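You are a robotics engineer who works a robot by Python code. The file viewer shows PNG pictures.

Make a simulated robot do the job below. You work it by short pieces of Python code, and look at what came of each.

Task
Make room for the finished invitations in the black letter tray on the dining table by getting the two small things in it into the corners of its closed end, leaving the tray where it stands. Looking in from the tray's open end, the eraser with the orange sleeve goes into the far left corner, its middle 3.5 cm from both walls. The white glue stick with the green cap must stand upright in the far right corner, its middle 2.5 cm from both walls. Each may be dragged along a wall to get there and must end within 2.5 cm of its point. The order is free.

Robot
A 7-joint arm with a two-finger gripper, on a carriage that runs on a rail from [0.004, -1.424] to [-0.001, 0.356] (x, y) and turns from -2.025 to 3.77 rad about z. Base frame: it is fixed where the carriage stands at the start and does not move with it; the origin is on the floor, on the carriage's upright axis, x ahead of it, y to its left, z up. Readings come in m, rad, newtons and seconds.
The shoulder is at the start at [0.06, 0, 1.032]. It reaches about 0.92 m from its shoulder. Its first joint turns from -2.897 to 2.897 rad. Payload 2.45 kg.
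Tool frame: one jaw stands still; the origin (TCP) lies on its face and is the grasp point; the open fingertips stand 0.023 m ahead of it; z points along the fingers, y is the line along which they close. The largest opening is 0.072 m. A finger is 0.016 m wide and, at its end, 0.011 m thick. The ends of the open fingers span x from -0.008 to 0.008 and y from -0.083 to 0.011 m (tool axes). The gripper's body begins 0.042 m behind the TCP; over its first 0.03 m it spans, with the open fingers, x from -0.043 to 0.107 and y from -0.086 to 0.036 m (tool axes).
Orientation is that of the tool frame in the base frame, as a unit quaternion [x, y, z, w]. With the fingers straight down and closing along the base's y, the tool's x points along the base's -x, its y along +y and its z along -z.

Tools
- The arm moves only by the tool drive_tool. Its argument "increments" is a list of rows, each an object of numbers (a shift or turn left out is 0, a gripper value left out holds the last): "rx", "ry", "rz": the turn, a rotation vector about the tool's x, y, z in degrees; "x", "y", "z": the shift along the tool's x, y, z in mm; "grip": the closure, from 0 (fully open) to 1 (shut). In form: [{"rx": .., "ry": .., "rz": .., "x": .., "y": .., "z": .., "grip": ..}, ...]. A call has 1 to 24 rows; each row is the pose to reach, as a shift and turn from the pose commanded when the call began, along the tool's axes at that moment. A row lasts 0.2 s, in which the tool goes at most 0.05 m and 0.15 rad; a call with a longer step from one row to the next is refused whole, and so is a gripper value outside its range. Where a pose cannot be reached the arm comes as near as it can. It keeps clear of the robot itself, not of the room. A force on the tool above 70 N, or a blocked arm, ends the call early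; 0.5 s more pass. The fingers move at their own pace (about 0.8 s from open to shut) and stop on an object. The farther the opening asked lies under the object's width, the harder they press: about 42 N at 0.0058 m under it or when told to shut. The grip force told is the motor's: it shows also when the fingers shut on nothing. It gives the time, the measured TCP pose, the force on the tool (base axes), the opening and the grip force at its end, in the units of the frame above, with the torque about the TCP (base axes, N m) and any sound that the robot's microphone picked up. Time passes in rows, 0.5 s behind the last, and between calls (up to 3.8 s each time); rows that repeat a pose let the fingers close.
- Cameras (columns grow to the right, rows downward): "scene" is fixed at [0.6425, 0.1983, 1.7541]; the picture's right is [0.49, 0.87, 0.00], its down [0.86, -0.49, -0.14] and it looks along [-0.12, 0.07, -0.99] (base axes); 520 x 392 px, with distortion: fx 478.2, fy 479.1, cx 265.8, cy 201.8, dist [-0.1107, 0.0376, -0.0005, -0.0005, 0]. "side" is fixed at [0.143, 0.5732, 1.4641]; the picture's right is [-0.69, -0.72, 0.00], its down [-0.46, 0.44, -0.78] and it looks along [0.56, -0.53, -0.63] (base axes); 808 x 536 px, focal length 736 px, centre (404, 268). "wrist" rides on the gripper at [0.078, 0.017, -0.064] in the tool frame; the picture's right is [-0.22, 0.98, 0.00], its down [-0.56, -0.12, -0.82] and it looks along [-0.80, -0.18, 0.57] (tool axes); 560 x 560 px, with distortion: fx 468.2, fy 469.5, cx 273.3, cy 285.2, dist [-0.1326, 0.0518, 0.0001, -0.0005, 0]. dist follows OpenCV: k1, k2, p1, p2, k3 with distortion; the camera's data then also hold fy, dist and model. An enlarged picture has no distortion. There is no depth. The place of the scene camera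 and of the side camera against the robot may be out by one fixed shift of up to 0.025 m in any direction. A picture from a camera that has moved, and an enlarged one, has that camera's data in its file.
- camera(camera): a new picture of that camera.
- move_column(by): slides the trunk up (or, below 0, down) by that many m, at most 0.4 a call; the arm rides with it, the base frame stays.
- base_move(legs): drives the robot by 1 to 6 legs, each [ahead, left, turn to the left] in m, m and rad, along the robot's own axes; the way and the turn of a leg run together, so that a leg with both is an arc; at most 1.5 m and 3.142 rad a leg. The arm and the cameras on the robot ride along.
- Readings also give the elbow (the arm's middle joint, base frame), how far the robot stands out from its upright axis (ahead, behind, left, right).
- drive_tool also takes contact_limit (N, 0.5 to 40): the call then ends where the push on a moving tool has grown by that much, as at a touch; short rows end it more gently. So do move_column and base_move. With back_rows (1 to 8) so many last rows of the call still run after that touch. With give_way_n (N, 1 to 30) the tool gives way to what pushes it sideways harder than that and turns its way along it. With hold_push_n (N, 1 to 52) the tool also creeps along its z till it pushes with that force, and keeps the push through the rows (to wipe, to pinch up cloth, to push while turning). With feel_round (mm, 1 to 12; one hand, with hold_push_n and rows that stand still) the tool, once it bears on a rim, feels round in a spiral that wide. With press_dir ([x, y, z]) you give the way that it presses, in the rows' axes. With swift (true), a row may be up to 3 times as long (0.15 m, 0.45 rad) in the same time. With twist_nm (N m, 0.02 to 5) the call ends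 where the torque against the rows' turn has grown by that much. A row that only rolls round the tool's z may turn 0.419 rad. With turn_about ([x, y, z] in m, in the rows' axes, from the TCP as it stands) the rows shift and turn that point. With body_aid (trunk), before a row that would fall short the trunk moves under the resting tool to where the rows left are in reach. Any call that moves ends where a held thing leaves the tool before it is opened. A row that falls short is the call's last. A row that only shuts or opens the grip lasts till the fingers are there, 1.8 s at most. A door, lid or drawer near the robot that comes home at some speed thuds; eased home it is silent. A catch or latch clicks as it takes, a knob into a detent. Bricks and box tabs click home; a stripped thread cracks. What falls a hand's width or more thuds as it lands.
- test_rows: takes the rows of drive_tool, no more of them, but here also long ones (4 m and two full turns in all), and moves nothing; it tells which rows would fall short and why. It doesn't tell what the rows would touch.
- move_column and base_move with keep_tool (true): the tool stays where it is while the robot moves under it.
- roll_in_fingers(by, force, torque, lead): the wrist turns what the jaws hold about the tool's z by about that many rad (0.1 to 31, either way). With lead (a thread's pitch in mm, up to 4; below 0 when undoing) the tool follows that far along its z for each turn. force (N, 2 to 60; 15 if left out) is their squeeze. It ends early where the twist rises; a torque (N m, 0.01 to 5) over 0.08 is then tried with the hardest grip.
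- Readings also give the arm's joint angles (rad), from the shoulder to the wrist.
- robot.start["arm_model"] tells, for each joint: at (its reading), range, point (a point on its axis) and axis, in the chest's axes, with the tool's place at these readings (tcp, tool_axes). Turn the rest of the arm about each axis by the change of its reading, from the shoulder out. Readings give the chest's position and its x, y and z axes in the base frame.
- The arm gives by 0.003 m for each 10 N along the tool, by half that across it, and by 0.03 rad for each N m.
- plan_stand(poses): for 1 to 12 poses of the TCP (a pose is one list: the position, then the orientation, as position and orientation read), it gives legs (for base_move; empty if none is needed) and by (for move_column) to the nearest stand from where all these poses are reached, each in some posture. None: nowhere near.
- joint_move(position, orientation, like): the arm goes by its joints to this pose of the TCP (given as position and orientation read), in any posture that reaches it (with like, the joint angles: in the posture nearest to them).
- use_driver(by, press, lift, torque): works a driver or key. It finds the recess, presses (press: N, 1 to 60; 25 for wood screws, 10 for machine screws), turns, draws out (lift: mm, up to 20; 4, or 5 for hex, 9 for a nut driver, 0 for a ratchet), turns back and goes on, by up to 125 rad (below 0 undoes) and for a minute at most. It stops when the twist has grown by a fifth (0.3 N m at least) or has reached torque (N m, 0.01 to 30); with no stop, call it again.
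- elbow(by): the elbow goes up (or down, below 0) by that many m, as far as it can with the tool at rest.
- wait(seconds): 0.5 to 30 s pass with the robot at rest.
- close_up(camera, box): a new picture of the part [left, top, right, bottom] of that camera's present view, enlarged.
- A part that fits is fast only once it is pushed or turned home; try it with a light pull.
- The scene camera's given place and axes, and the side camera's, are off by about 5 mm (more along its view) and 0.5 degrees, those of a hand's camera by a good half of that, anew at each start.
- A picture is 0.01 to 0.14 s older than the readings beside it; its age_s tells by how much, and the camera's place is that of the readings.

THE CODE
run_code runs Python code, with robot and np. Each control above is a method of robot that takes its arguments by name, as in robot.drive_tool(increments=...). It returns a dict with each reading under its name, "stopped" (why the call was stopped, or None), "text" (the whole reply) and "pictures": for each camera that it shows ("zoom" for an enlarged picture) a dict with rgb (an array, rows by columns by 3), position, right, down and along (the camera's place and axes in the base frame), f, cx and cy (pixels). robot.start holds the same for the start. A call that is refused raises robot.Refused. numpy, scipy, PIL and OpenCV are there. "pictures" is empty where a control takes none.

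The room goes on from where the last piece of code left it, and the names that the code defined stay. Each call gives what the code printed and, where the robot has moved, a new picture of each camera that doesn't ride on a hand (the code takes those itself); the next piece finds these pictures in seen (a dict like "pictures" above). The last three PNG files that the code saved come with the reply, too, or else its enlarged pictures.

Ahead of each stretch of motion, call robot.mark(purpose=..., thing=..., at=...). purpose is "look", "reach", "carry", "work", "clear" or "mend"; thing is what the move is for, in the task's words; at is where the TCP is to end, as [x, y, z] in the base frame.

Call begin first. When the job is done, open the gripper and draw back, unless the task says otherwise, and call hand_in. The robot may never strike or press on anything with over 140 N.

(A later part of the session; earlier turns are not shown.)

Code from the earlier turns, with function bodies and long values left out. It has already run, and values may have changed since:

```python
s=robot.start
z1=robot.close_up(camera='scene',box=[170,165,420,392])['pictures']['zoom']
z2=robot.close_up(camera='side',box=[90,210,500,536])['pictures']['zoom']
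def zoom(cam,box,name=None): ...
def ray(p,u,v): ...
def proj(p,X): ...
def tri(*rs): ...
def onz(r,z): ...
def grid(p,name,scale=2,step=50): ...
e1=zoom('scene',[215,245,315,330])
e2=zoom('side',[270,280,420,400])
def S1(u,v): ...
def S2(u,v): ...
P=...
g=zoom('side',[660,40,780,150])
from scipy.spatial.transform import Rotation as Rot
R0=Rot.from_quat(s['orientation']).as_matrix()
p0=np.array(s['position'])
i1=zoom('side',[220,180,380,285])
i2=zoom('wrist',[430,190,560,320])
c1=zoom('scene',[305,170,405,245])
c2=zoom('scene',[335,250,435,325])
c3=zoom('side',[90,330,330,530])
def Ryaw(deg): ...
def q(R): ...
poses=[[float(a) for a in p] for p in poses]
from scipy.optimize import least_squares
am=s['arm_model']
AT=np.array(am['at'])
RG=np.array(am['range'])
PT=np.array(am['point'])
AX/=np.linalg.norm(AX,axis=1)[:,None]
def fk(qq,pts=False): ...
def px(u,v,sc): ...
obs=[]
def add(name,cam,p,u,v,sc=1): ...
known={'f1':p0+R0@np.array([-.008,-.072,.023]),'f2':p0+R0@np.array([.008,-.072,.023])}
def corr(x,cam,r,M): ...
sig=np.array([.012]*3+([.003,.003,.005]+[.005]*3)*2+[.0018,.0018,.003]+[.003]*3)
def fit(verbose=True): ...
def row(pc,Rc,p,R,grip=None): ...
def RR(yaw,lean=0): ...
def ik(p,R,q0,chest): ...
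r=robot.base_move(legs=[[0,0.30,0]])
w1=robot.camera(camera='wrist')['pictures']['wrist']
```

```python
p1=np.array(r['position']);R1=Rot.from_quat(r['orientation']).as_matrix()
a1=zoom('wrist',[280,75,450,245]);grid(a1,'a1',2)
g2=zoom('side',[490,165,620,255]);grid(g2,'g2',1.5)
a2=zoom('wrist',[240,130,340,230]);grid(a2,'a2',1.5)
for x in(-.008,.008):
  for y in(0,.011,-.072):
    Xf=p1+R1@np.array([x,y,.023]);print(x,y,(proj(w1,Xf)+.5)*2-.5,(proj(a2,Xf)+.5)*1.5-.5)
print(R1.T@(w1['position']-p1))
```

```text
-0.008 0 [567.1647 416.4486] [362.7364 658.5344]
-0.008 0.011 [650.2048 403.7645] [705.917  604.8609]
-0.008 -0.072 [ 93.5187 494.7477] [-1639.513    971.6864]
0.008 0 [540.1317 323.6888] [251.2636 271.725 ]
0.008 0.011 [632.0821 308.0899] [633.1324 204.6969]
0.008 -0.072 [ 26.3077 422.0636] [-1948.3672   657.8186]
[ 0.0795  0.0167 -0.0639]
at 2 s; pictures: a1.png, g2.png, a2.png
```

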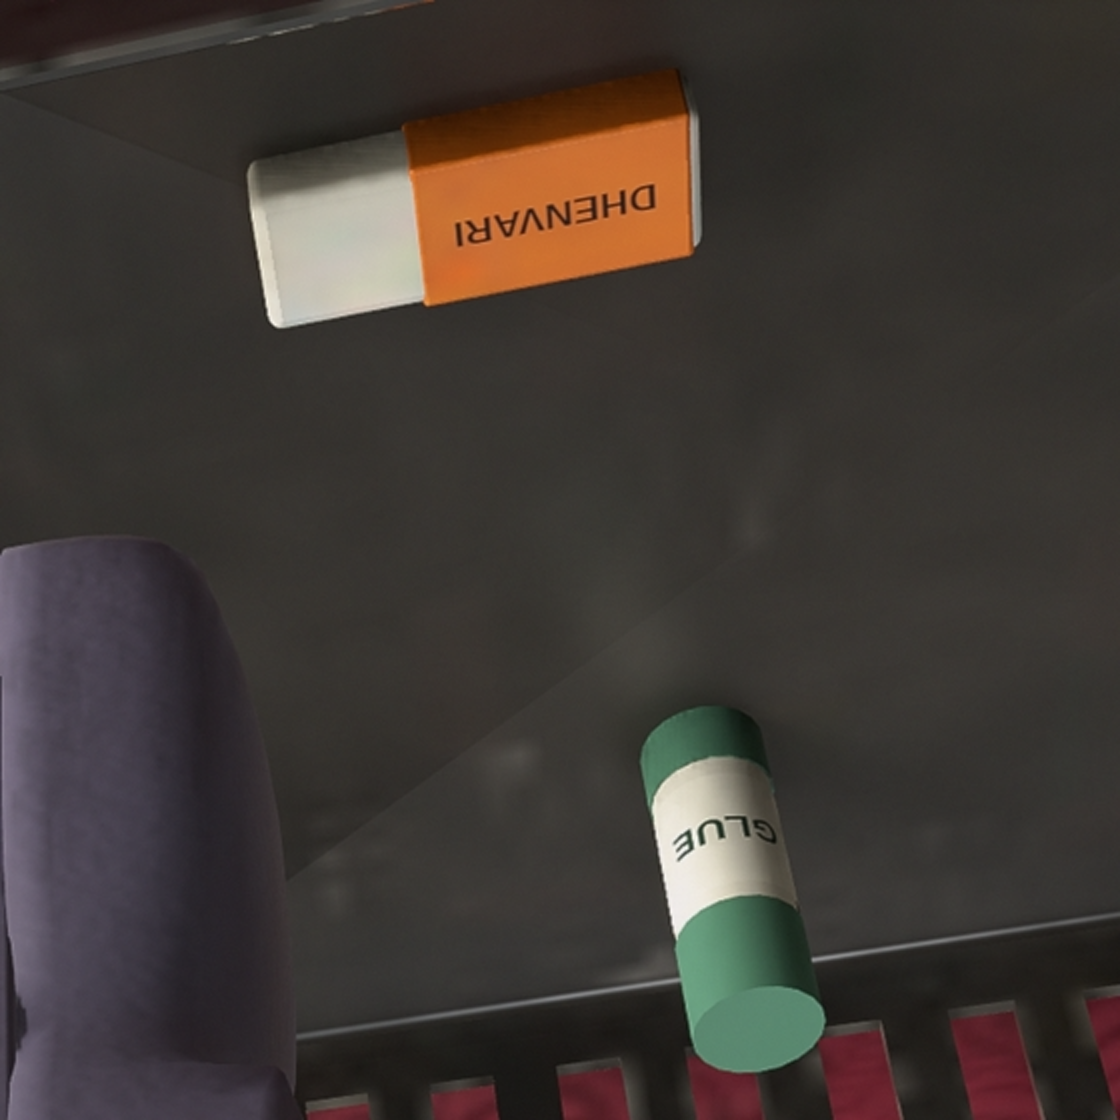

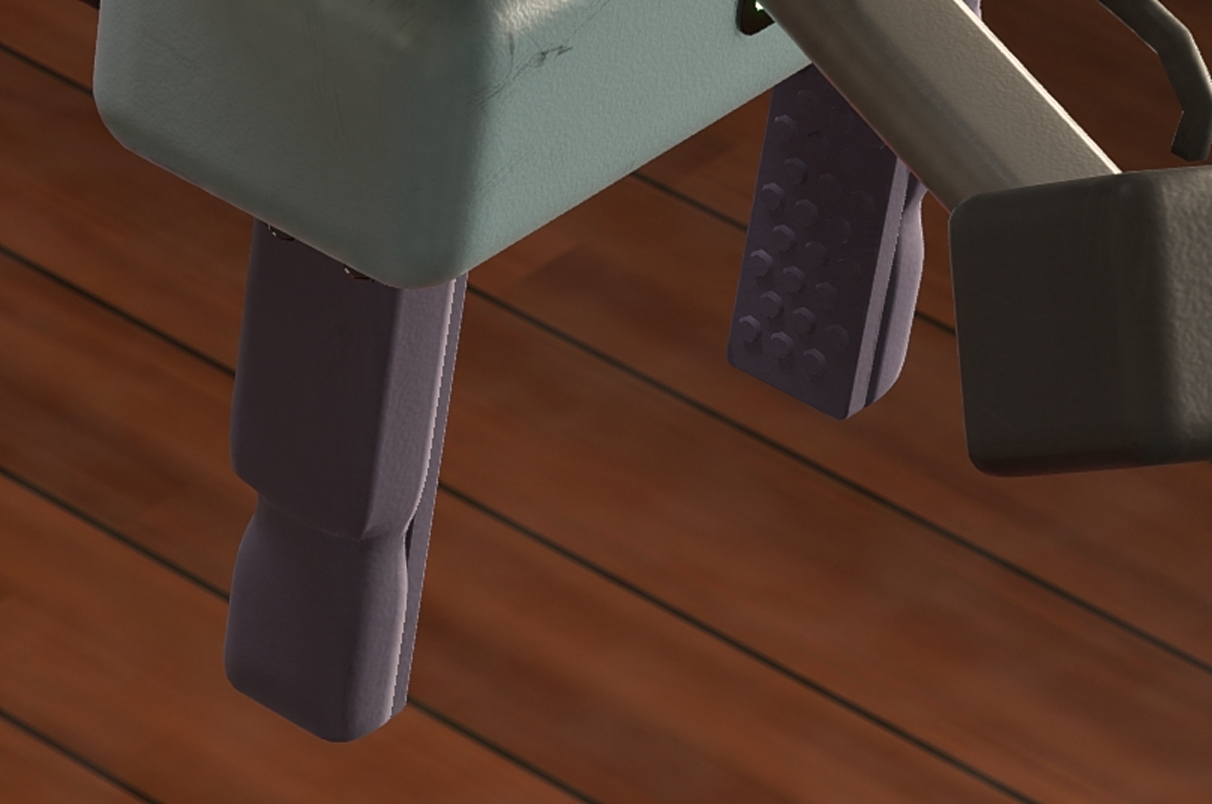

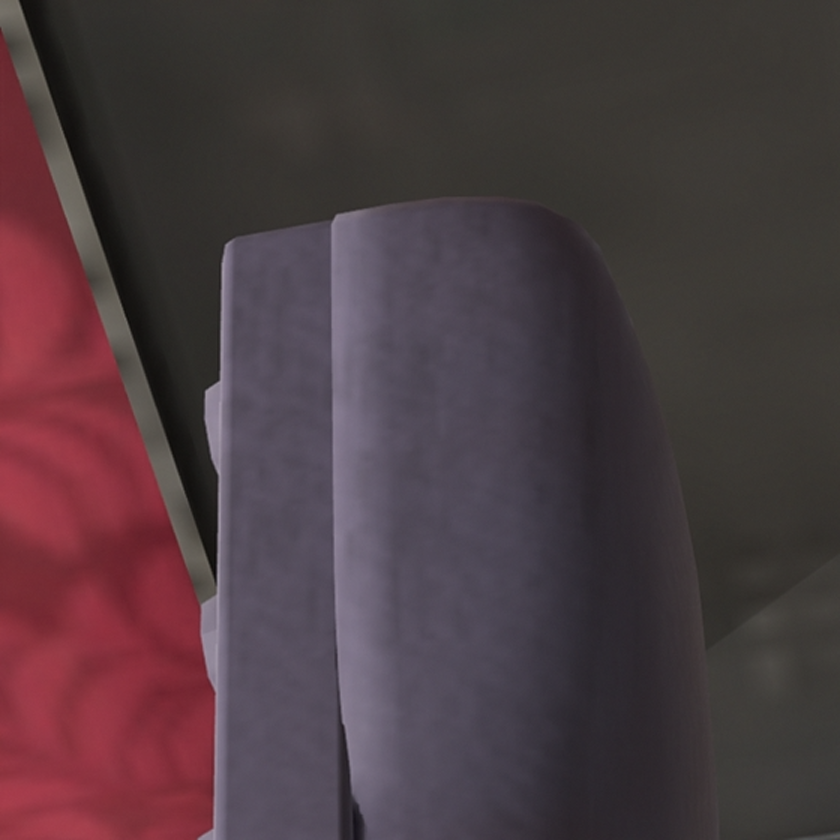

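```python
for k,uv in(('sl far robot',(688,113)),('sl far outer',(693,254)),('sl mid robot',(411,171)),('sl mid outer',(425,306)),('glue top',(758,1029))): add(k,'wrist',a1,*uv,2)
add('sl bottom','wrist',a1,679,68,2);add('sl bottom','side',e2,714,734,1.5)
known.update(f3=p1+R1@np.array([-.008,-.0725,.023]),f4=p1+R1@np.array([.008,-.0725,.023]),f5=p1+R1@np.array([.008,.0005,.023]))
add('f3','side',g2,726,362,1.5);add('f4','side',g2,846,421,1.5);add('f5','wrist',a2,222,240,1.5);add('f3','wrist',w1,80,488,2);add('f4','wrist',w1,12,418,2)
cal,X=fit()
def cr(cam,p,u,v,sc=1): return corr(cal,cam,ray(p,*px(u,v,sc)),np.array([p['right'],p['down'],p['along']]).T)
zf=X['sl bottom'][2];zr=X['rimL'][2]
print('floor corners',onz(cr('scene',c1,261,237,2),zf),onz(cr('scene',c2,541,421,2),zf))
print('rim inner',[onz(cr('scene',c,*uv,2),zr) for c,uv in((c1,(200,194)),(c1,(400,275)),(c1,(690,765)),(c2,(620,350)),(c2,(600,503)),(c2,(130,772)))])
print('glue dia',np.linalg.norm(onz(cr('scene',e1,735,657,2),X['glue top'][2])-onz(cr('scene',e1,839,657,2),X['glue top'][2])))
print('bottle',tri(cr('scene',z1,436,121),cr('side',z2,112,309)))
```

```text
cost 8.331314426717936 [-0.0119 -0.0034 -0.0025 -0.0017 -0.0002 -0.0005  0.     -0.0052 -0.0005
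 -0.001   0.0007 -0.0007 -0.0081  0.0025 -0.0024  0.0013  0.0006  0.0002
 -0.003  -0.0002  0.0037]
sl far robot [0.6023 0.1914 0.778 ] [0.0024 0.0012 0.0036]
sl far outer [0.624  0.1915 0.7783] [0.0025 0.0012 0.0036]
sl mid robot [0.6022 0.1539 0.7783] [0.0024 0.0012 0.0037]
sl mid outer [0.6243 0.1538 0.7779] [0.0026 0.0012 0.0037]
wh robot [0.6028 0.1317 0.7773] [0.0024 0.0013 0.0038]
wh outer [0.6238 0.1316 0.7766] [0.0026 0.0013 0.0038]
glue top [0.7325 0.1917 0.8308] [0.0033 0.0013 0.0032]
ink1 [ 0.9855 -0.0151  0.7747] [0.0038 0.0018 0.003 ]
ink2 [ 0.8912 -0.0154  0.7743] [0.0031 0.0017 0.0028]
ink3 [0.8905 0.0437 0.7756] [0.003  0.0018 0.0027]
ink4 [0.9842 0.0446 0.776 ] [0.0037 0.0019 0.003 ]
post top [0.7699 0.0508 0.8252] [0.0022 0.0016 0.0021]
post low [0.7701 0.0535 0.7732] [0.0023 0.0017 0.0024]
rimL [0.5494 0.39   0.8279] [0.002  0.002  0.0031]
rimR [0.7965 0.3904 0.8265] [0.0037 0.0024 0.0033]
sl bottom [0.6022 0.1917 0.7671] [0.0024 0.0012 0.0038]
floor corners [0.5566 0.3835 0.7671] [0.7901 0.3835 0.7671]
rim inner [array([0.5482, 0.3659, 0.8279]), array([0.5805, 0.3911, 0.8279]), array([0.6873, 0.391 , 0.8279]), array([0.7762, 0.3917, 0.8279]), array([0.7986, 0.3735, 0.8279]), array([0.7977, 0.2711, 0.8279])]
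glue dia 0.021496170976914523
bottle (array([0.6997, 0.4369, 0.8667]), [0.0012155598743077464, 0.0012155598743077414])
at 2 s; pictures: none, as the robot has not moved
```

```python
from scipy.spatial.transform import Slerp
from math import comb
def pose(r): return np.array(r['position']),Rot.from_quat(r['orientation']).as_matrix()
def bez(ctrl,t):
    n=len(ctrl)-1;return sum(comb(n,i)*(1-t)**(n-i)*t**i*np.array(c) for i,c in enumerate(ctrl))
def path(pc,Rc,ctrl,Re,n,g0=None,g1=None,rot=(0,1)):
    ts=np.linspace(0,1,400);pts=np.array([bez([pc]+list(ctrl),t) for t in ts])
    L=np.r_[0,np.cumsum(np.linalg.norm(np.diff(pts,axis=0),axis=1))]
    sl=Slerp([0,1],Rot.from_matrix([Rc,Re]));rows=[];W=[]
    for i in range(1,n+1):
        u=i/n;e=.25*u+.75*(3*u*u-2*u**3)
        p=np.array([np.interp(e*L[-1],L,pts[:,k]) for k in range(3)])
        a=float(np.clip((e-rot[0])/(rot[1]-rot[0]),0,1))
        rows.append(row(pc,Rc,p,sl(a).as_matrix(),None if g1 is None else g0+(g1-g0)*a));W.append(p)
    return rows,np.array(W)
def G(o): return 1-o/.072
Rg=RR(20);gl=X['glue top'].copy()
pre=np.array([gl[0],gl[1],.872])+Rg[:,1]*(.0107+.005)
rows,W=path(p1,R1,[pre+[-.06,-.012,.10],pre],Rg,13,0,G(.040))
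print(robot.test_rows(increments=rows)['text'])
robot.mark(purpose='reach',thing='white glue stick with the green cap',at=[0.728,0.202,0.812])
r=robot.drive_tool(increments=rows);print(r['text'],pre)
w2=robot.camera(camera='wrist')['pictures']['wrist'];grid(w2,'w2',2)
g3=zoom('side',[235,250,355,350]);grid(g3,'g3',1.5)
```

```text
every row is in reach
t: 5.6
position: [0.7258, 0.2074, 0.8712]
orientation: [-0.173, 0.985, -0.001, 0.0]
contact_force: [0.0, -0.3, 1.1]
wrist_torque: [0.0, 0.01, -0.01]
opening: 0.0398
grasp_force: 0.0
joint angles: [-0.016, 1.101, -0.333, 1.04, 0.0, 1.234, -1.005]
elbow: [0.4385, 0.2874, 1.1817]
joints allow a turn about the tool's z of: [5.061, -2.443]
trunk travel left (down, up): [-0.515, 0.075]
robot x, y, heading: [0.0006, 0.2956, -0.001]
stands out: [0.79, 0.228, 0.27, 1.931]
chest position: [0.0006, 0.2963, 1.032]
chest axes: [[1.0, -0.0034, 0.0001], [0.0034, 1.0, 0.0], [-0.0001, 0.0, 1.0]] [0.7272 0.2065 0.872 ]
at 6 s; pictures: scene, side, w2.png, g3.png
```

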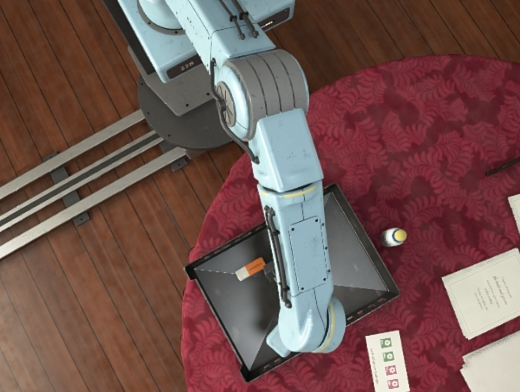

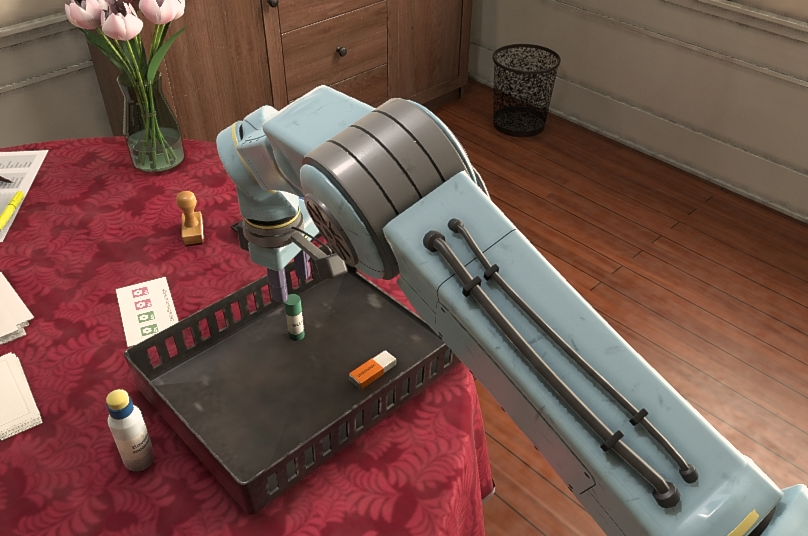

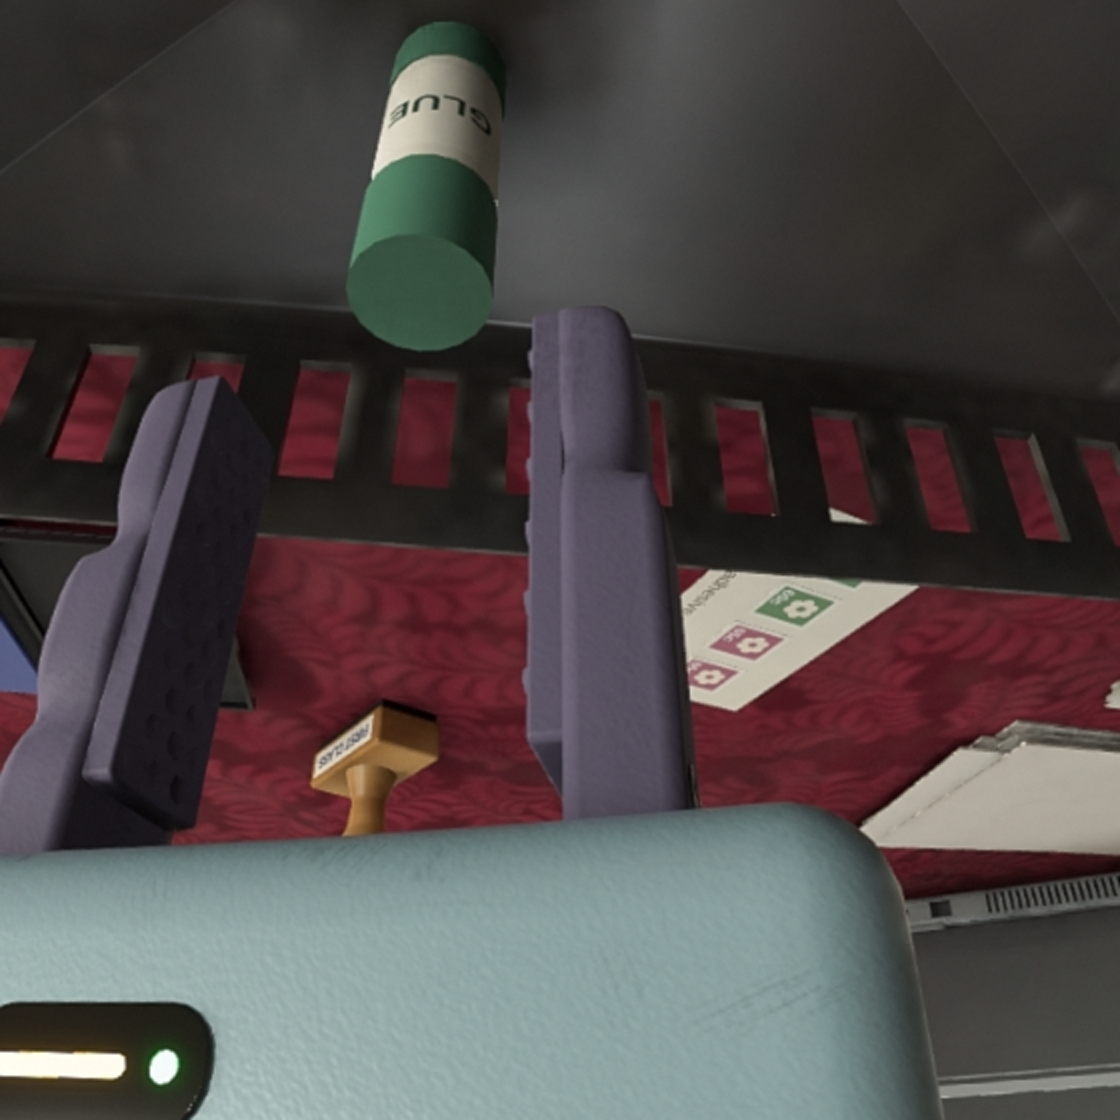

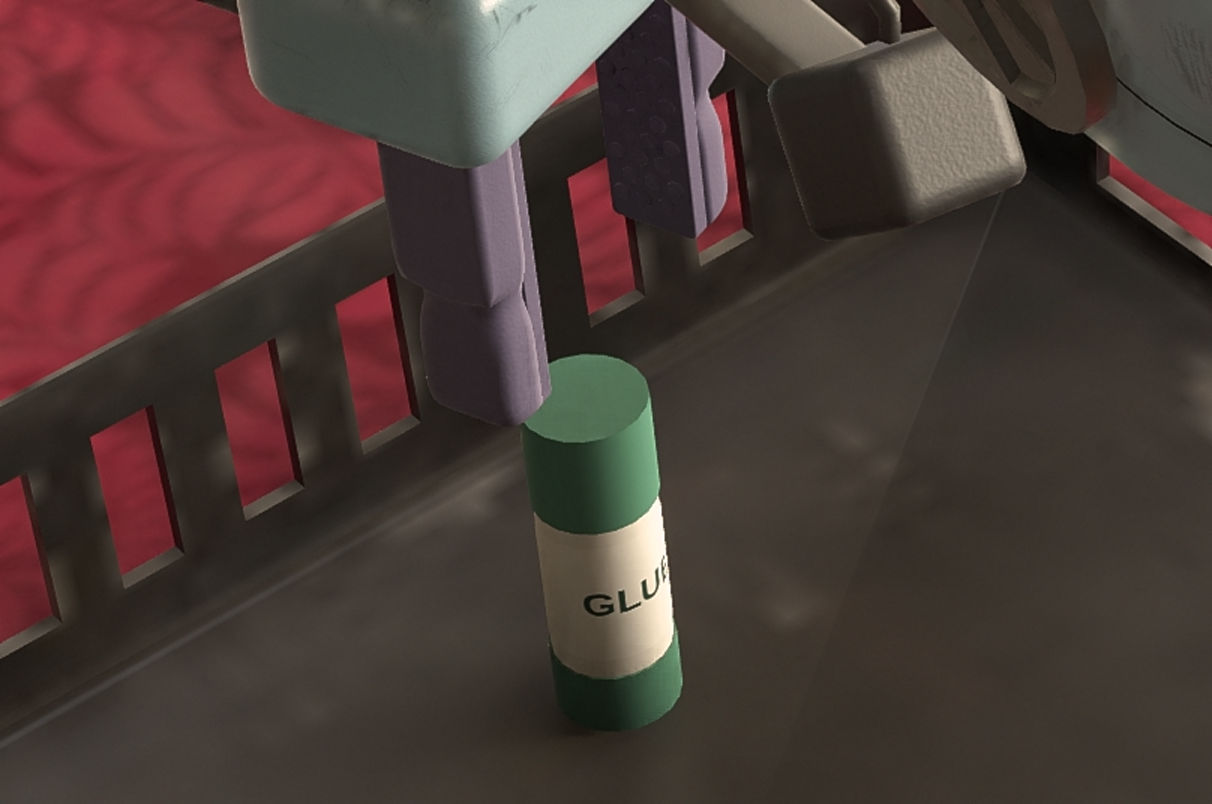

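```python
p2,R2=pose(r)
add('glue top','wrist',w2,420,292,2)
known.update(f6=p2+R2@np.array([-.008,-.0403,.023]),f7=p2+R2@np.array([.008,-.0403,.023]),f8=p2+R2@np.array([.008,.0005,.023]))
add('f6','side',g3,611,211,1.5);add('f7','side',g3,694,240,1.5);add('f8','side',g3,552,393,1.5);add('f6','wrist',w2,273,448,2);add('f7','wrist',w2,221,375,2)
cal,X=fit()
print('glue in tool',R2.T@(X['glue top']-p2))
zt=X['glue top'][2];zf=X['sl bottom'][2];zr=X['rimR'][2]
print('dia',np.linalg.norm(onz(cr('wrist',w2,347,290,2),zt)-onz(cr('wrist',w2,493,294,2),zt)))
print('rim right outer edge',[onz(cr('wrist',w2,*uv,2),zr) for uv in((300,538),(700,569),(1100,597))])
print('rim inner',[onz(cr('scene',c,*uv,2),zr) for c,uv in((c1,(200,194)),(c1,(400,275)),(c1,(690,765)),(c2,(620,350)),(c2,(600,503)),(c2,(130,772)))])
print('floor corners',onz(cr('scene',c1,261,237,2),zf),onz(cr('scene',c2,541,421,2),zf))
print('glue base near edge',onz(cr('wrist',w2,447,21,2),zf))
```

```text
cost 11.722462768274367 [-0.0109 -0.0038 -0.0029 -0.002  -0.0004  0.0004  0.001  -0.0059  0.0001
 -0.0014  0.0003 -0.0006 -0.0095  0.0041 -0.0042  0.0017  0.0007  0.0004
 -0.0009 -0.0026  0.0023]
sl far robot [0.6017 0.1907 0.7772] [0.001  0.0007 0.0016]
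sl far outer [0.6234 0.1907 0.7774] [0.0011 0.0007 0.0016]
sl mid robot [0.6016 0.1532 0.7776] [0.001  0.0008 0.0016]
sl mid outer [0.6237 0.1531 0.7771] [0.0011 0.0008 0.0016]
wh robot [0.6022 0.131  0.7765] [0.0011 0.0009 0.0017]
wh outer [0.6232 0.1309 0.7757] [0.0011 0.0009 0.0017]
glue top [0.732  0.1909 0.8296] [0.0013 0.0006 0.0014]
ink1 [ 0.9852 -0.0162  0.7726] [0.0018 0.001  0.0015]
ink2 [ 0.8908 -0.0164  0.7724] [0.0015 0.0009 0.0014]
ink3 [0.8901 0.0427 0.7737] [0.0015 0.0009 0.0014]
ink4 [0.9839 0.0435 0.7738] [0.0018 0.001  0.0015]
post top [0.7695 0.05   0.8238] [0.0011 0.0008 0.0011]
post low [0.7697 0.0525 0.7717] [0.0011 0.0008 0.0013]
rimL [0.549  0.3892 0.827 ] [0.0011 0.0006 0.0017]
rimR [0.796  0.3896 0.8248] [0.0016 0.0007 0.0017]
sl bottom [0.6015 0.191  0.7664] [0.0012 0.0008 0.0018]
glue in tool [-0.0002 -0.0175  0.0416]
dia 0.02053472757478957
rim right outer edge [array([0.799 , 0.1675, 0.8248]), array([0.7994, 0.249 , 0.8248]), array([0.7985, 0.3427, 0.8248])]
rim inner [array([0.5476, 0.3655, 0.8248]), array([0.5799, 0.3908, 0.8248]), array([0.6869, 0.3905, 0.8248]), array([0.776 , 0.3912, 0.8248]), array([0.7984, 0.373 , 0.8248]), array([0.7974, 0.2704, 0.8248])]
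floor corners [0.5561 0.3827 0.7664] [0.7894 0.3826 0.7664]
glue base near edge [0.7221 0.1895 0.7664]
at 6 s; pictures: none, as the robot has not moved
```

```python
gl=X['glue top'].copy()
gp=np.array([gl[0],gl[1],.810])+Rg[:,1]*(.0105+.001)
rows,W=path(p2,R2,[[p2[0],p2[1],.835],gp],Rg,7,G(.040),G(.040))
rows+= [dict(rows[-1],grip=G(.030)),dict(rows[-1],grip=G(.023)),dict(rows[-1],grip=G(.0165))]
r=robot.drive_tool(increments=rows);print(r['text'],gp)
w3=robot.camera(camera='wrist')['pictures']['wrist'];grid(w3,'w3',1.5)
g4=zoom('side',[235,260,355,360]);grid(g4,'g4',1)
```

```text
t: 8.2
position: [0.7279, 0.2009, 0.8091]
orientation: [-0.177, 0.984, -0.002, -0.001]
contact_force: [-0.6, -0.6, 0.8]
mean force: [-0.03, -0.28, -0.21]
wrist_torque: [0.02, 0.02, -0.01]
opening: 0.0191
grasp_force: 13.9
joint angles: [0.007, 1.201, -0.307, 1.012, 0.033, 1.141, -0.99]
elbow: [0.4527, 0.2798, 1.1448]
joints allow a turn about the tool's z of: [4.538, -2.443]
trunk travel left (down, up): [-0.515, 0.075]
robot x, y, heading: [0.0006, 0.2956, -0.001]
stands out: [0.792, 0.228, 0.27, 1.931]
chest position: [0.0006, 0.2963, 1.032]
chest axes: [[1.0, -0.0034, 0.0], [0.0034, 1.0, 0.0], [0.0, 0.0, 1.0]] [0.7281 0.2017 0.81  ]
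at 8 s; pictures: scene, side, w3.png, g4.png
```

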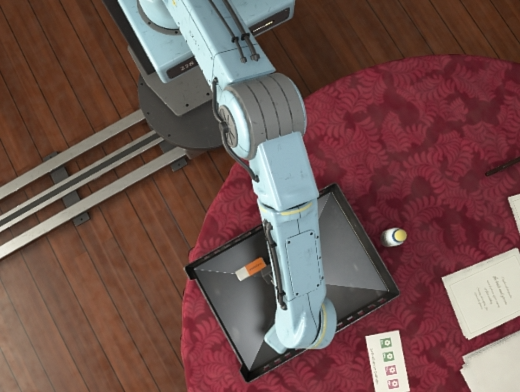

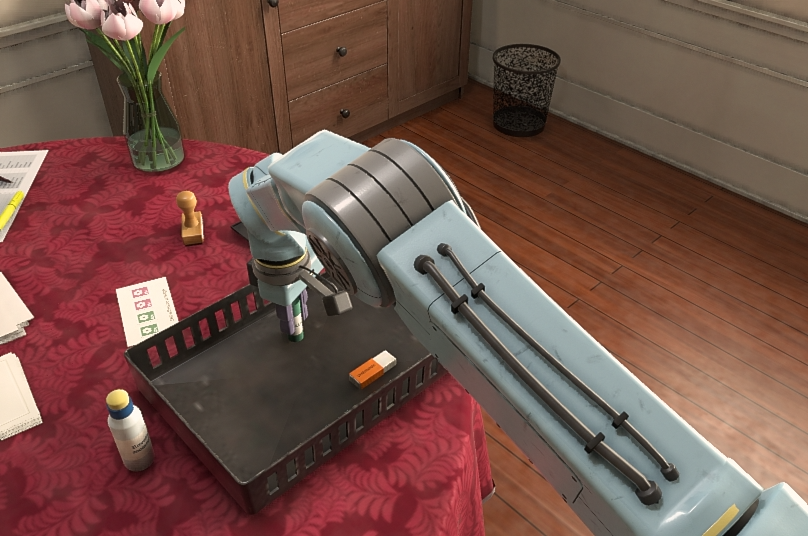

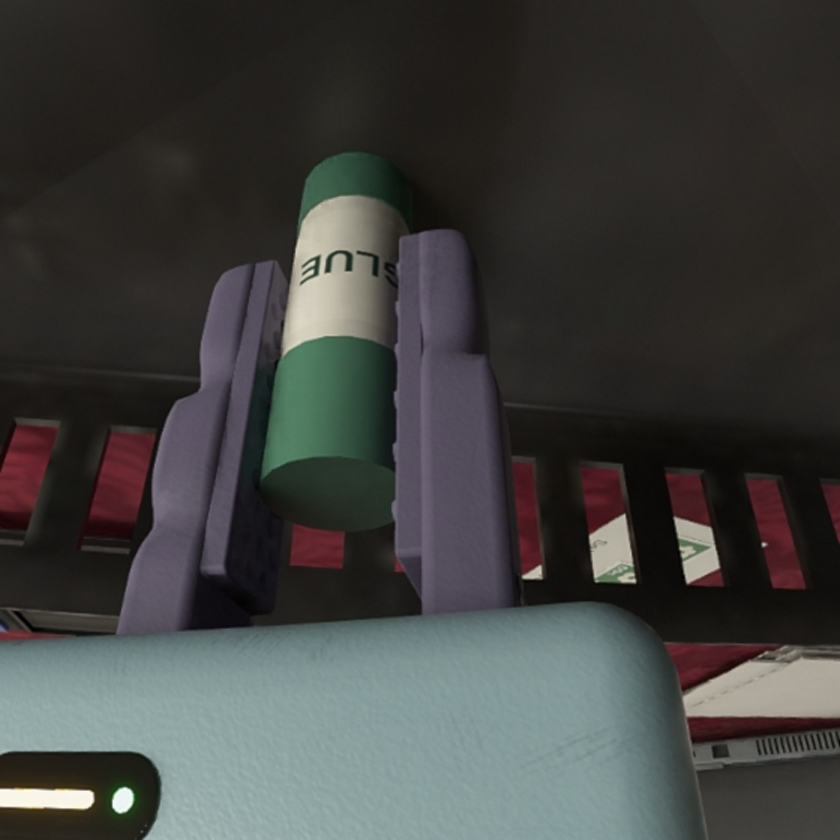

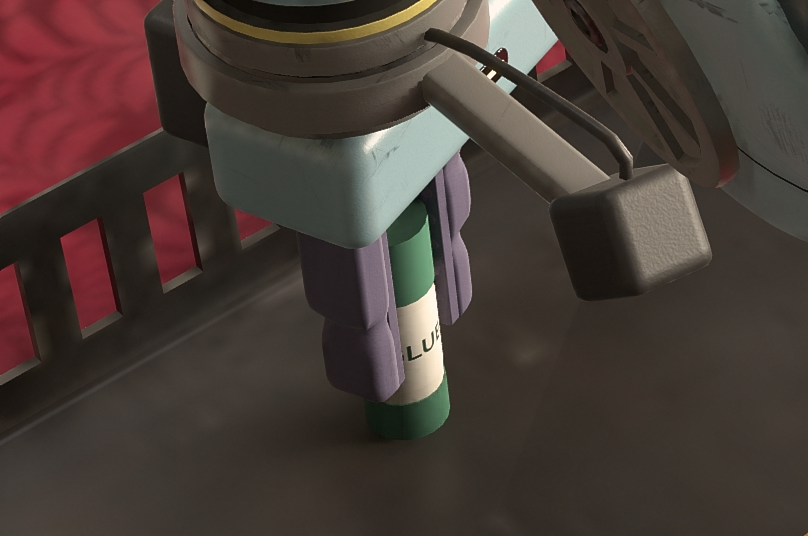

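```python
p3,R3=pose(r)
tg=np.array([.770,.363,p3[2]])+R3[:,1]*.010
robot.mark(purpose='carry',thing='white glue stick with the green cap',at=[float(a) for a in tg])
near=tg+[-.003,-.012,.010]
rows,W=path(p3,R3,[p3+[0,.005,.035],near+[-.012,-.05,.02],near],R3,10)
print(W,robot.test_rows(increments=rows)['text'])
r=robot.drive_tool(increments=rows);print(r['text'],near)
w4=robot.camera(camera='wrist')['pictures']['wrist'];grid(w4,'w4',2)
g5=zoom('side',[110,310,250,420]);grid(g5,'g5',1.5)
```

```text
[[0.7283 0.2038 0.8165]
 [0.7304 0.2146 0.8255]
 [0.7342 0.2322 0.8314]
 [0.739  0.2537 0.8343]
 [0.7442 0.2769 0.8346]
 [0.7494 0.3    0.8329]
 [0.7544 0.3215 0.8298]
 [0.7586 0.3396 0.8258]
 [0.7618 0.353  0.8218]
 [0.7635 0.3604 0.8191]] every row is in reach
t: 11.3
position: [0.7646, 0.3594, 0.8213]
orientation: [-0.176, 0.984, -0.002, -0.001]
contact_force: [0.5, -0.5, -1.1]
wrist_torque: [0.0, 0.03, -0.02]
opening: 0.0191
grasp_force: 20.2
joint angles: [-0.195, 1.297, -0.323, 0.744, -0.038, 1.344, -0.78]
elbow: [0.4536, 0.3598, 1.1056]
joints allow a turn about the tool's z of: [4.189, -2.443]
trunk travel left (down, up): [-0.515, 0.075]
robot x, y, heading: [0.0006, 0.2956, -0.001]
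stands out: [0.824, 0.228, 0.27, 1.931]
chest position: [0.0007, 0.2962, 1.032]
chest axes: [[1.0, -0.0034, 0.0], [0.0034, 1.0, 0.0001], [0.0, -0.0001, 1.0]] [0.7635 0.3604 0.8191]
at 11 s; pictures: scene, side, w4.png, g5.png
```

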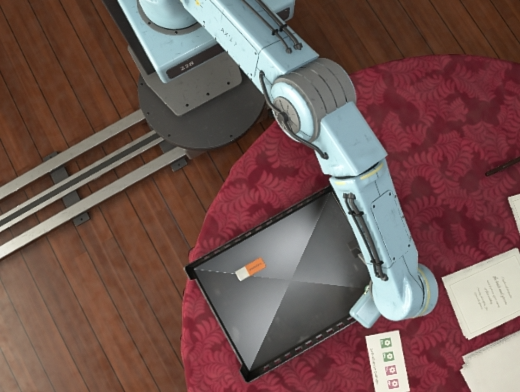

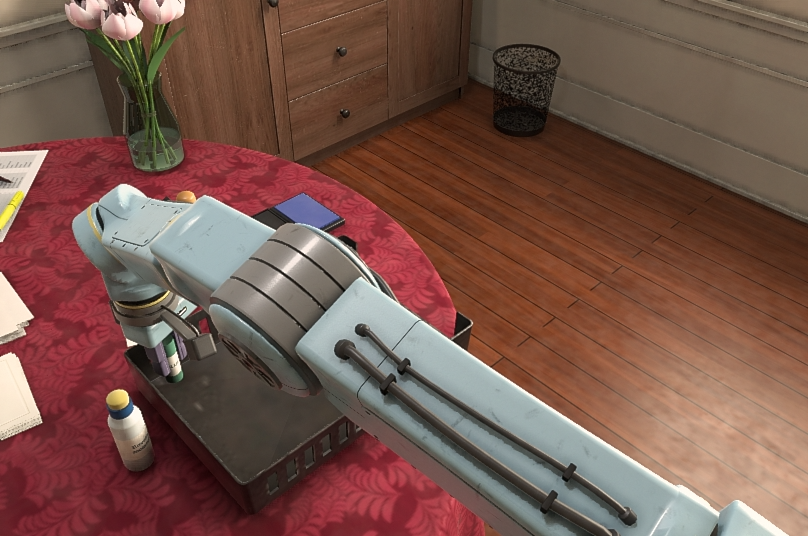

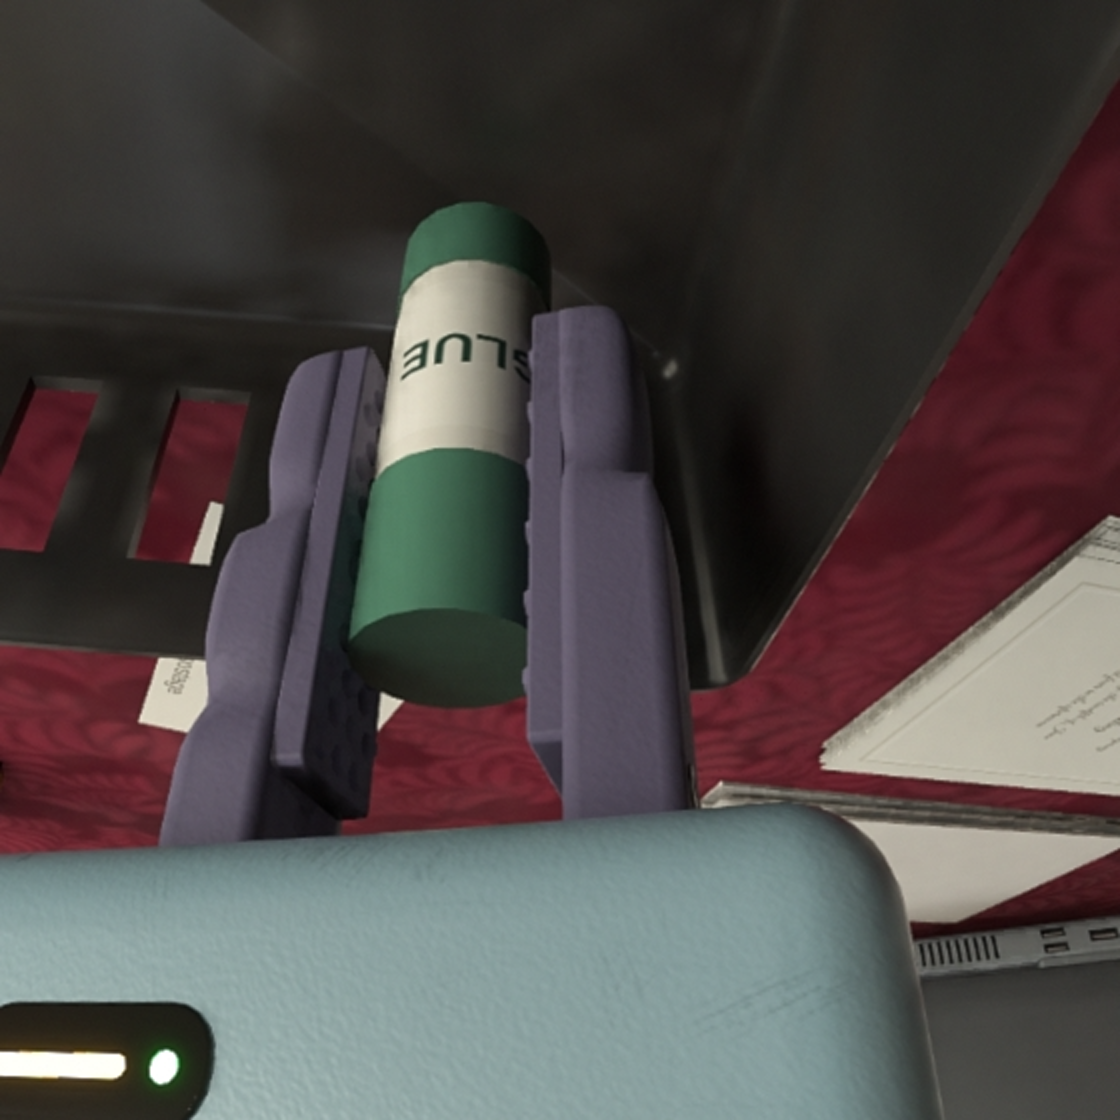

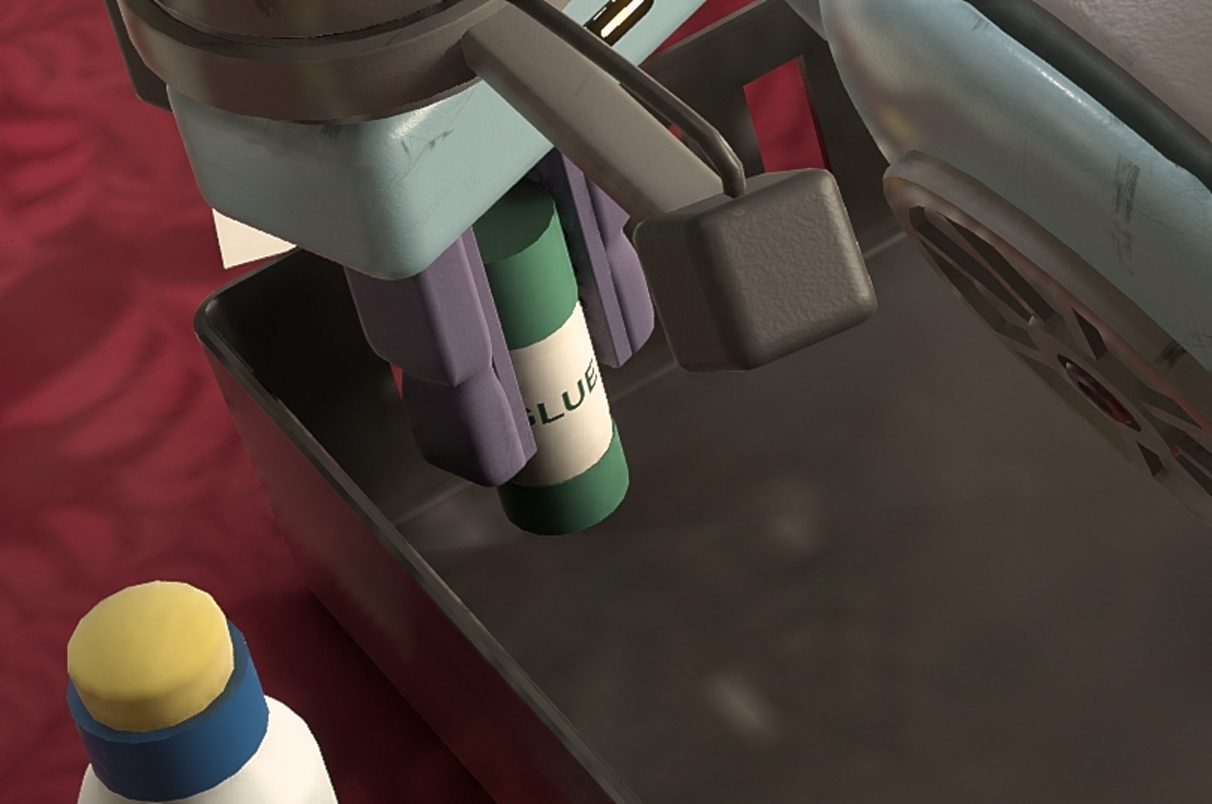

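```python
p4,R4=pose(r)
print('end wall outer',[onz(cr('wrist',w4,*uv,2),zr) for uv in((1118,82),(920,402),(770,645))])
print('right wall outer',[onz(cr('wrist',w4,*uv,2),zr) for uv in((5,645),(200,660),(700,689))])
print('floor corner',onz(cr('wrist',w4,652,346,2),zf))
print(tri(cr('wrist',w4,738,681,2),cr('side',g5,199,316,1.5),cr('scene',c2,668,448,2)))
print('stick top in tool',R4.T@(onz(cr('wrist',w4,455,657,2),p4[2]+.0205)-p4))
```

```text
end wall outer [array([0.71  , 0.393 , 0.8248]), array([0.741 , 0.3928, 0.8248]), array([0.7853, 0.3931, 0.8248])]
right wall outer [array([0.7997, 0.292 , 0.8248]), array([0.7996, 0.3186, 0.8248]), array([0.7982, 0.3872, 0.8248])]
floor corner [0.7884 0.3819 0.7664]
(array([0.7955, 0.3904, 0.8252]), [0.0014800639297225006, 0.0005751464407702541, 0.000995205447804046])
stick top in tool [ 0.0033 -0.0065 -0.0205]
at 11 s; pictures: none, as the robot has not moved
```

```python
tg=np.array([.7705,.3622,p3[2]])+R3[:,1]*.010
d=tg-p4
pts=[p4+d*[.35,.35,.15],p4+d*[.7,.7,.35],p4+d*[.95,.95,.6],tg+[0,0,.002],tg,tg-[0,0,.0012],tg-[0,0,.0024]]
r=robot.drive_tool(increments=[row(p4,R4,p,R4) for p in pts],contact_limit=3);print(r['text'],tg)
w5=robot.camera(camera='wrist')['pictures']['wrist'];grid(w5,'w5',1.5)
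g5=zoom('side',[110,310,250,420]);grid(g5,'g5',1)
```

```text
t: 13.2
position: [0.7672, 0.3714, 0.811]
orientation: [-0.177, 0.984, -0.002, -0.001]
contact_force: [0.3, 0.5, -0.2]
wrist_torque: [-0.01, 0.01, -0.01]
opening: 0.0191
grasp_force: 19.9
joint angles: [-0.206, 1.33, -0.321, 0.702, -0.04, 1.353, -0.759]
elbow: [0.4565, 0.3652, 1.0941]
joints allow a turn about the tool's z of: [4.189, -2.443]
trunk travel left (down, up): [-0.514, 0.076]
robot x, y, heading: [0.0006, 0.2956, -0.001]
stands out: [0.825, 0.228, 0.27, 1.931]
chest position: [0.0006, 0.2963, 1.0319]
chest axes: [[1.0, -0.0033, 0.0], [0.0033, 1.0, 0.0], [0.0, 0.0, 1.0]]
stopped in row 7: the force on the tool changed by as much as was asked; the commanded pose now lies on the row's line, as far along as the tool got [0.767  0.3716 0.8091]
at 13 s; pictures: scene, side, w5.png, g5.png
```

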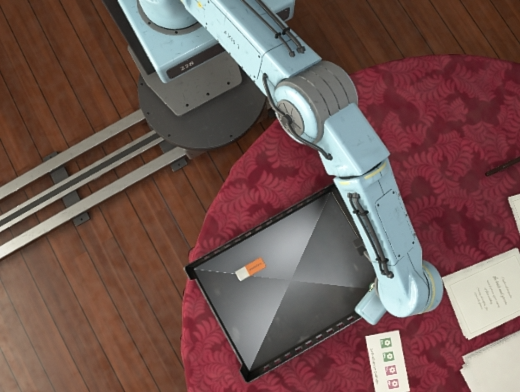

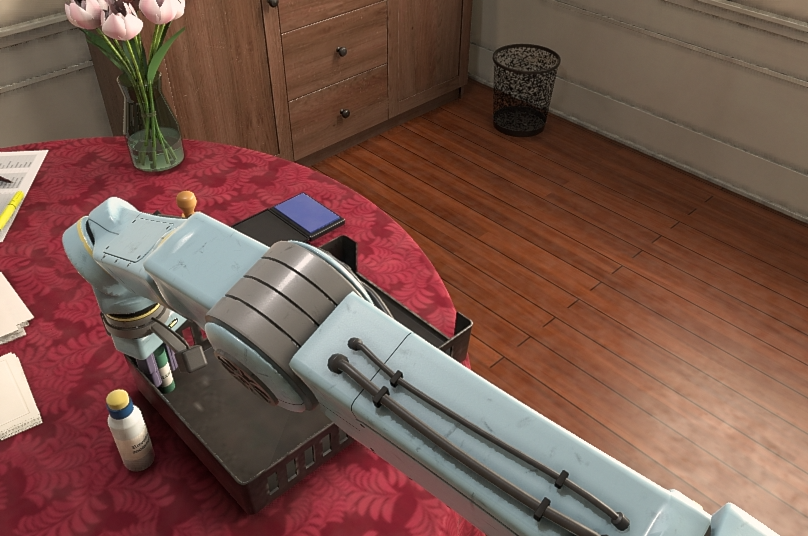

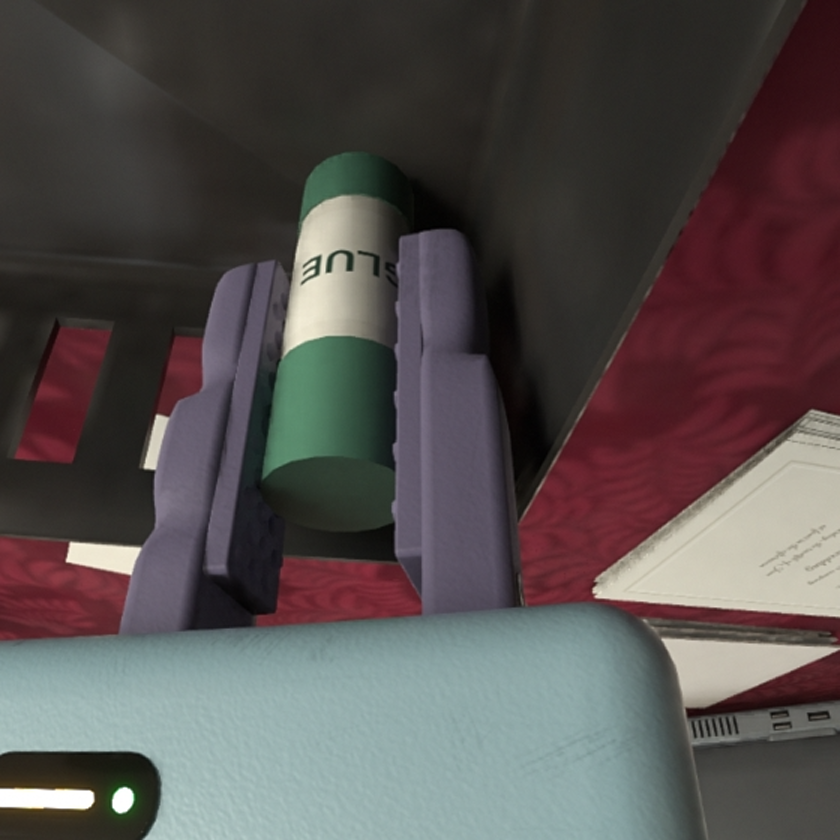

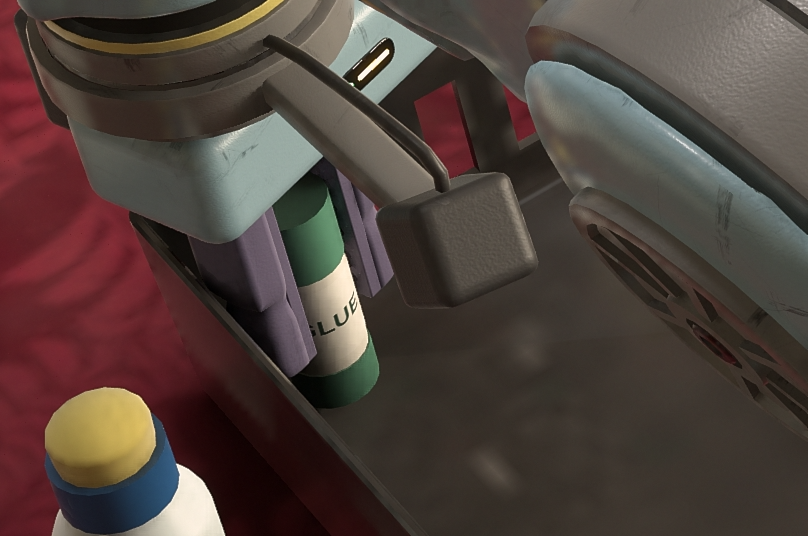

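```python
p5,R5=pose(r)
b=p5+R5[:,1]*.0013
robot.mark(purpose='clear',thing='white glue stick with the green cap',at=[float(b[0]),float(b[1]),0.868])
rows=[row(p5,R5,p5-[0,0,.0008],R5),row(p5,R5,p5-[0,0,.0008],R5,G(.024)),row(p5,R5,b-[0,0,.0006],R5,G(.032))]
for dz in(.004,.014,.029,.045,.057): rows.append(row(p5,R5,b+[0,0,dz],R5,G(.032)))
r=robot.drive_tool(increments=rows);print(r['text'])
w6=robot.camera(camera='wrist')['pictures']['wrist'];grid(w6,'w6',1.5)
p6,R6=pose(r)
if r['stopped'] is None and p6[2]>.862:
    Re=RR(90);ec=np.array([.6126,.1615,.7718])
    pre=np.array([ec[0]-.011-.005,ec[1],.830])
    robot.mark(purpose='reach',thing='eraser with the orange sleeve',at=[0.601,0.1615,0.792])
    rows,W=path(p6,R6,[p6+[-.015,-.02,.035],pre+[.005,.01,.075],pre],Re,15,G(.032),G(.040),rot=(.0,.97))
    t=robot.test_rows(increments=rows)['text'];print(t)
    r=robot.drive_tool(increments=rows);print(r['text'],pre)
    w7=robot.camera(camera='wrist')['pictures']['wrist'];grid(w7,'w7',2)
```

```text
t: 16.0
position: [0.7662, 0.3738, 0.8663]
orientation: [-0.177, 0.984, -0.002, -0.001]
contact_force: [0.3, 1.6, 1.3]
wrist_torque: [0.01, -0.02, -0.03]
opening: 0.0319
grasp_force: 0.0
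joint angles: [-0.213, 1.246, -0.328, 0.717, -0.082, 1.438, -0.787]
elbow: [0.4525, 0.3679, 1.128]
joints allow a turn about the tool's z of: [4.189, -2.443]
trunk travel left (down, up): [-0.514, 0.076]
robot x, y, heading: [0.0006, 0.2956, -0.001]
stands out: [0.825, 0.228, 0.27, 1.931]
chest position: [0.0006, 0.2964, 1.032]
chest axes: [[1.0, -0.0033, 0.0], [0.0033, 1.0, -0.0001], [0.0, 0.0001, 1.0]]
every row is in reach
t: 19.5
position: [0.5954, 0.1608, 0.8283]
orientation: [-0.706, 0.708, 0.002, 0.003]
contact_force: [-0.5, 0.4, -0.1]
wrist_torque: [-0.01, -0.01, 0.01]
opening: 0.0406
grasp_force: 0.1
joint angles: [0.262, 0.892, 0.021, 1.655, -0.197, 0.693, -1.981]
elbow: [0.3889, 0.2099, 1.2578]
joints allow a turn about the tool's z of: [6.283, -1.571]
trunk travel left (down, up): [-0.514, 0.076]
robot x, y, heading: [0.0006, 0.2956, -0.001]
stands out: [0.675, 0.228, 0.27, 1.931]
chest position: [-0.001, 0.2968, 1.0319]
chest axes: [[1.0, -0.0033, 0.0], [0.0033, 1.0, 0.0], [0.0, 0.0, 1.0]] [0.5966 0.1615 0.83  ]
at 20 s; pictures: scene, side, w6.png, w7.png
```

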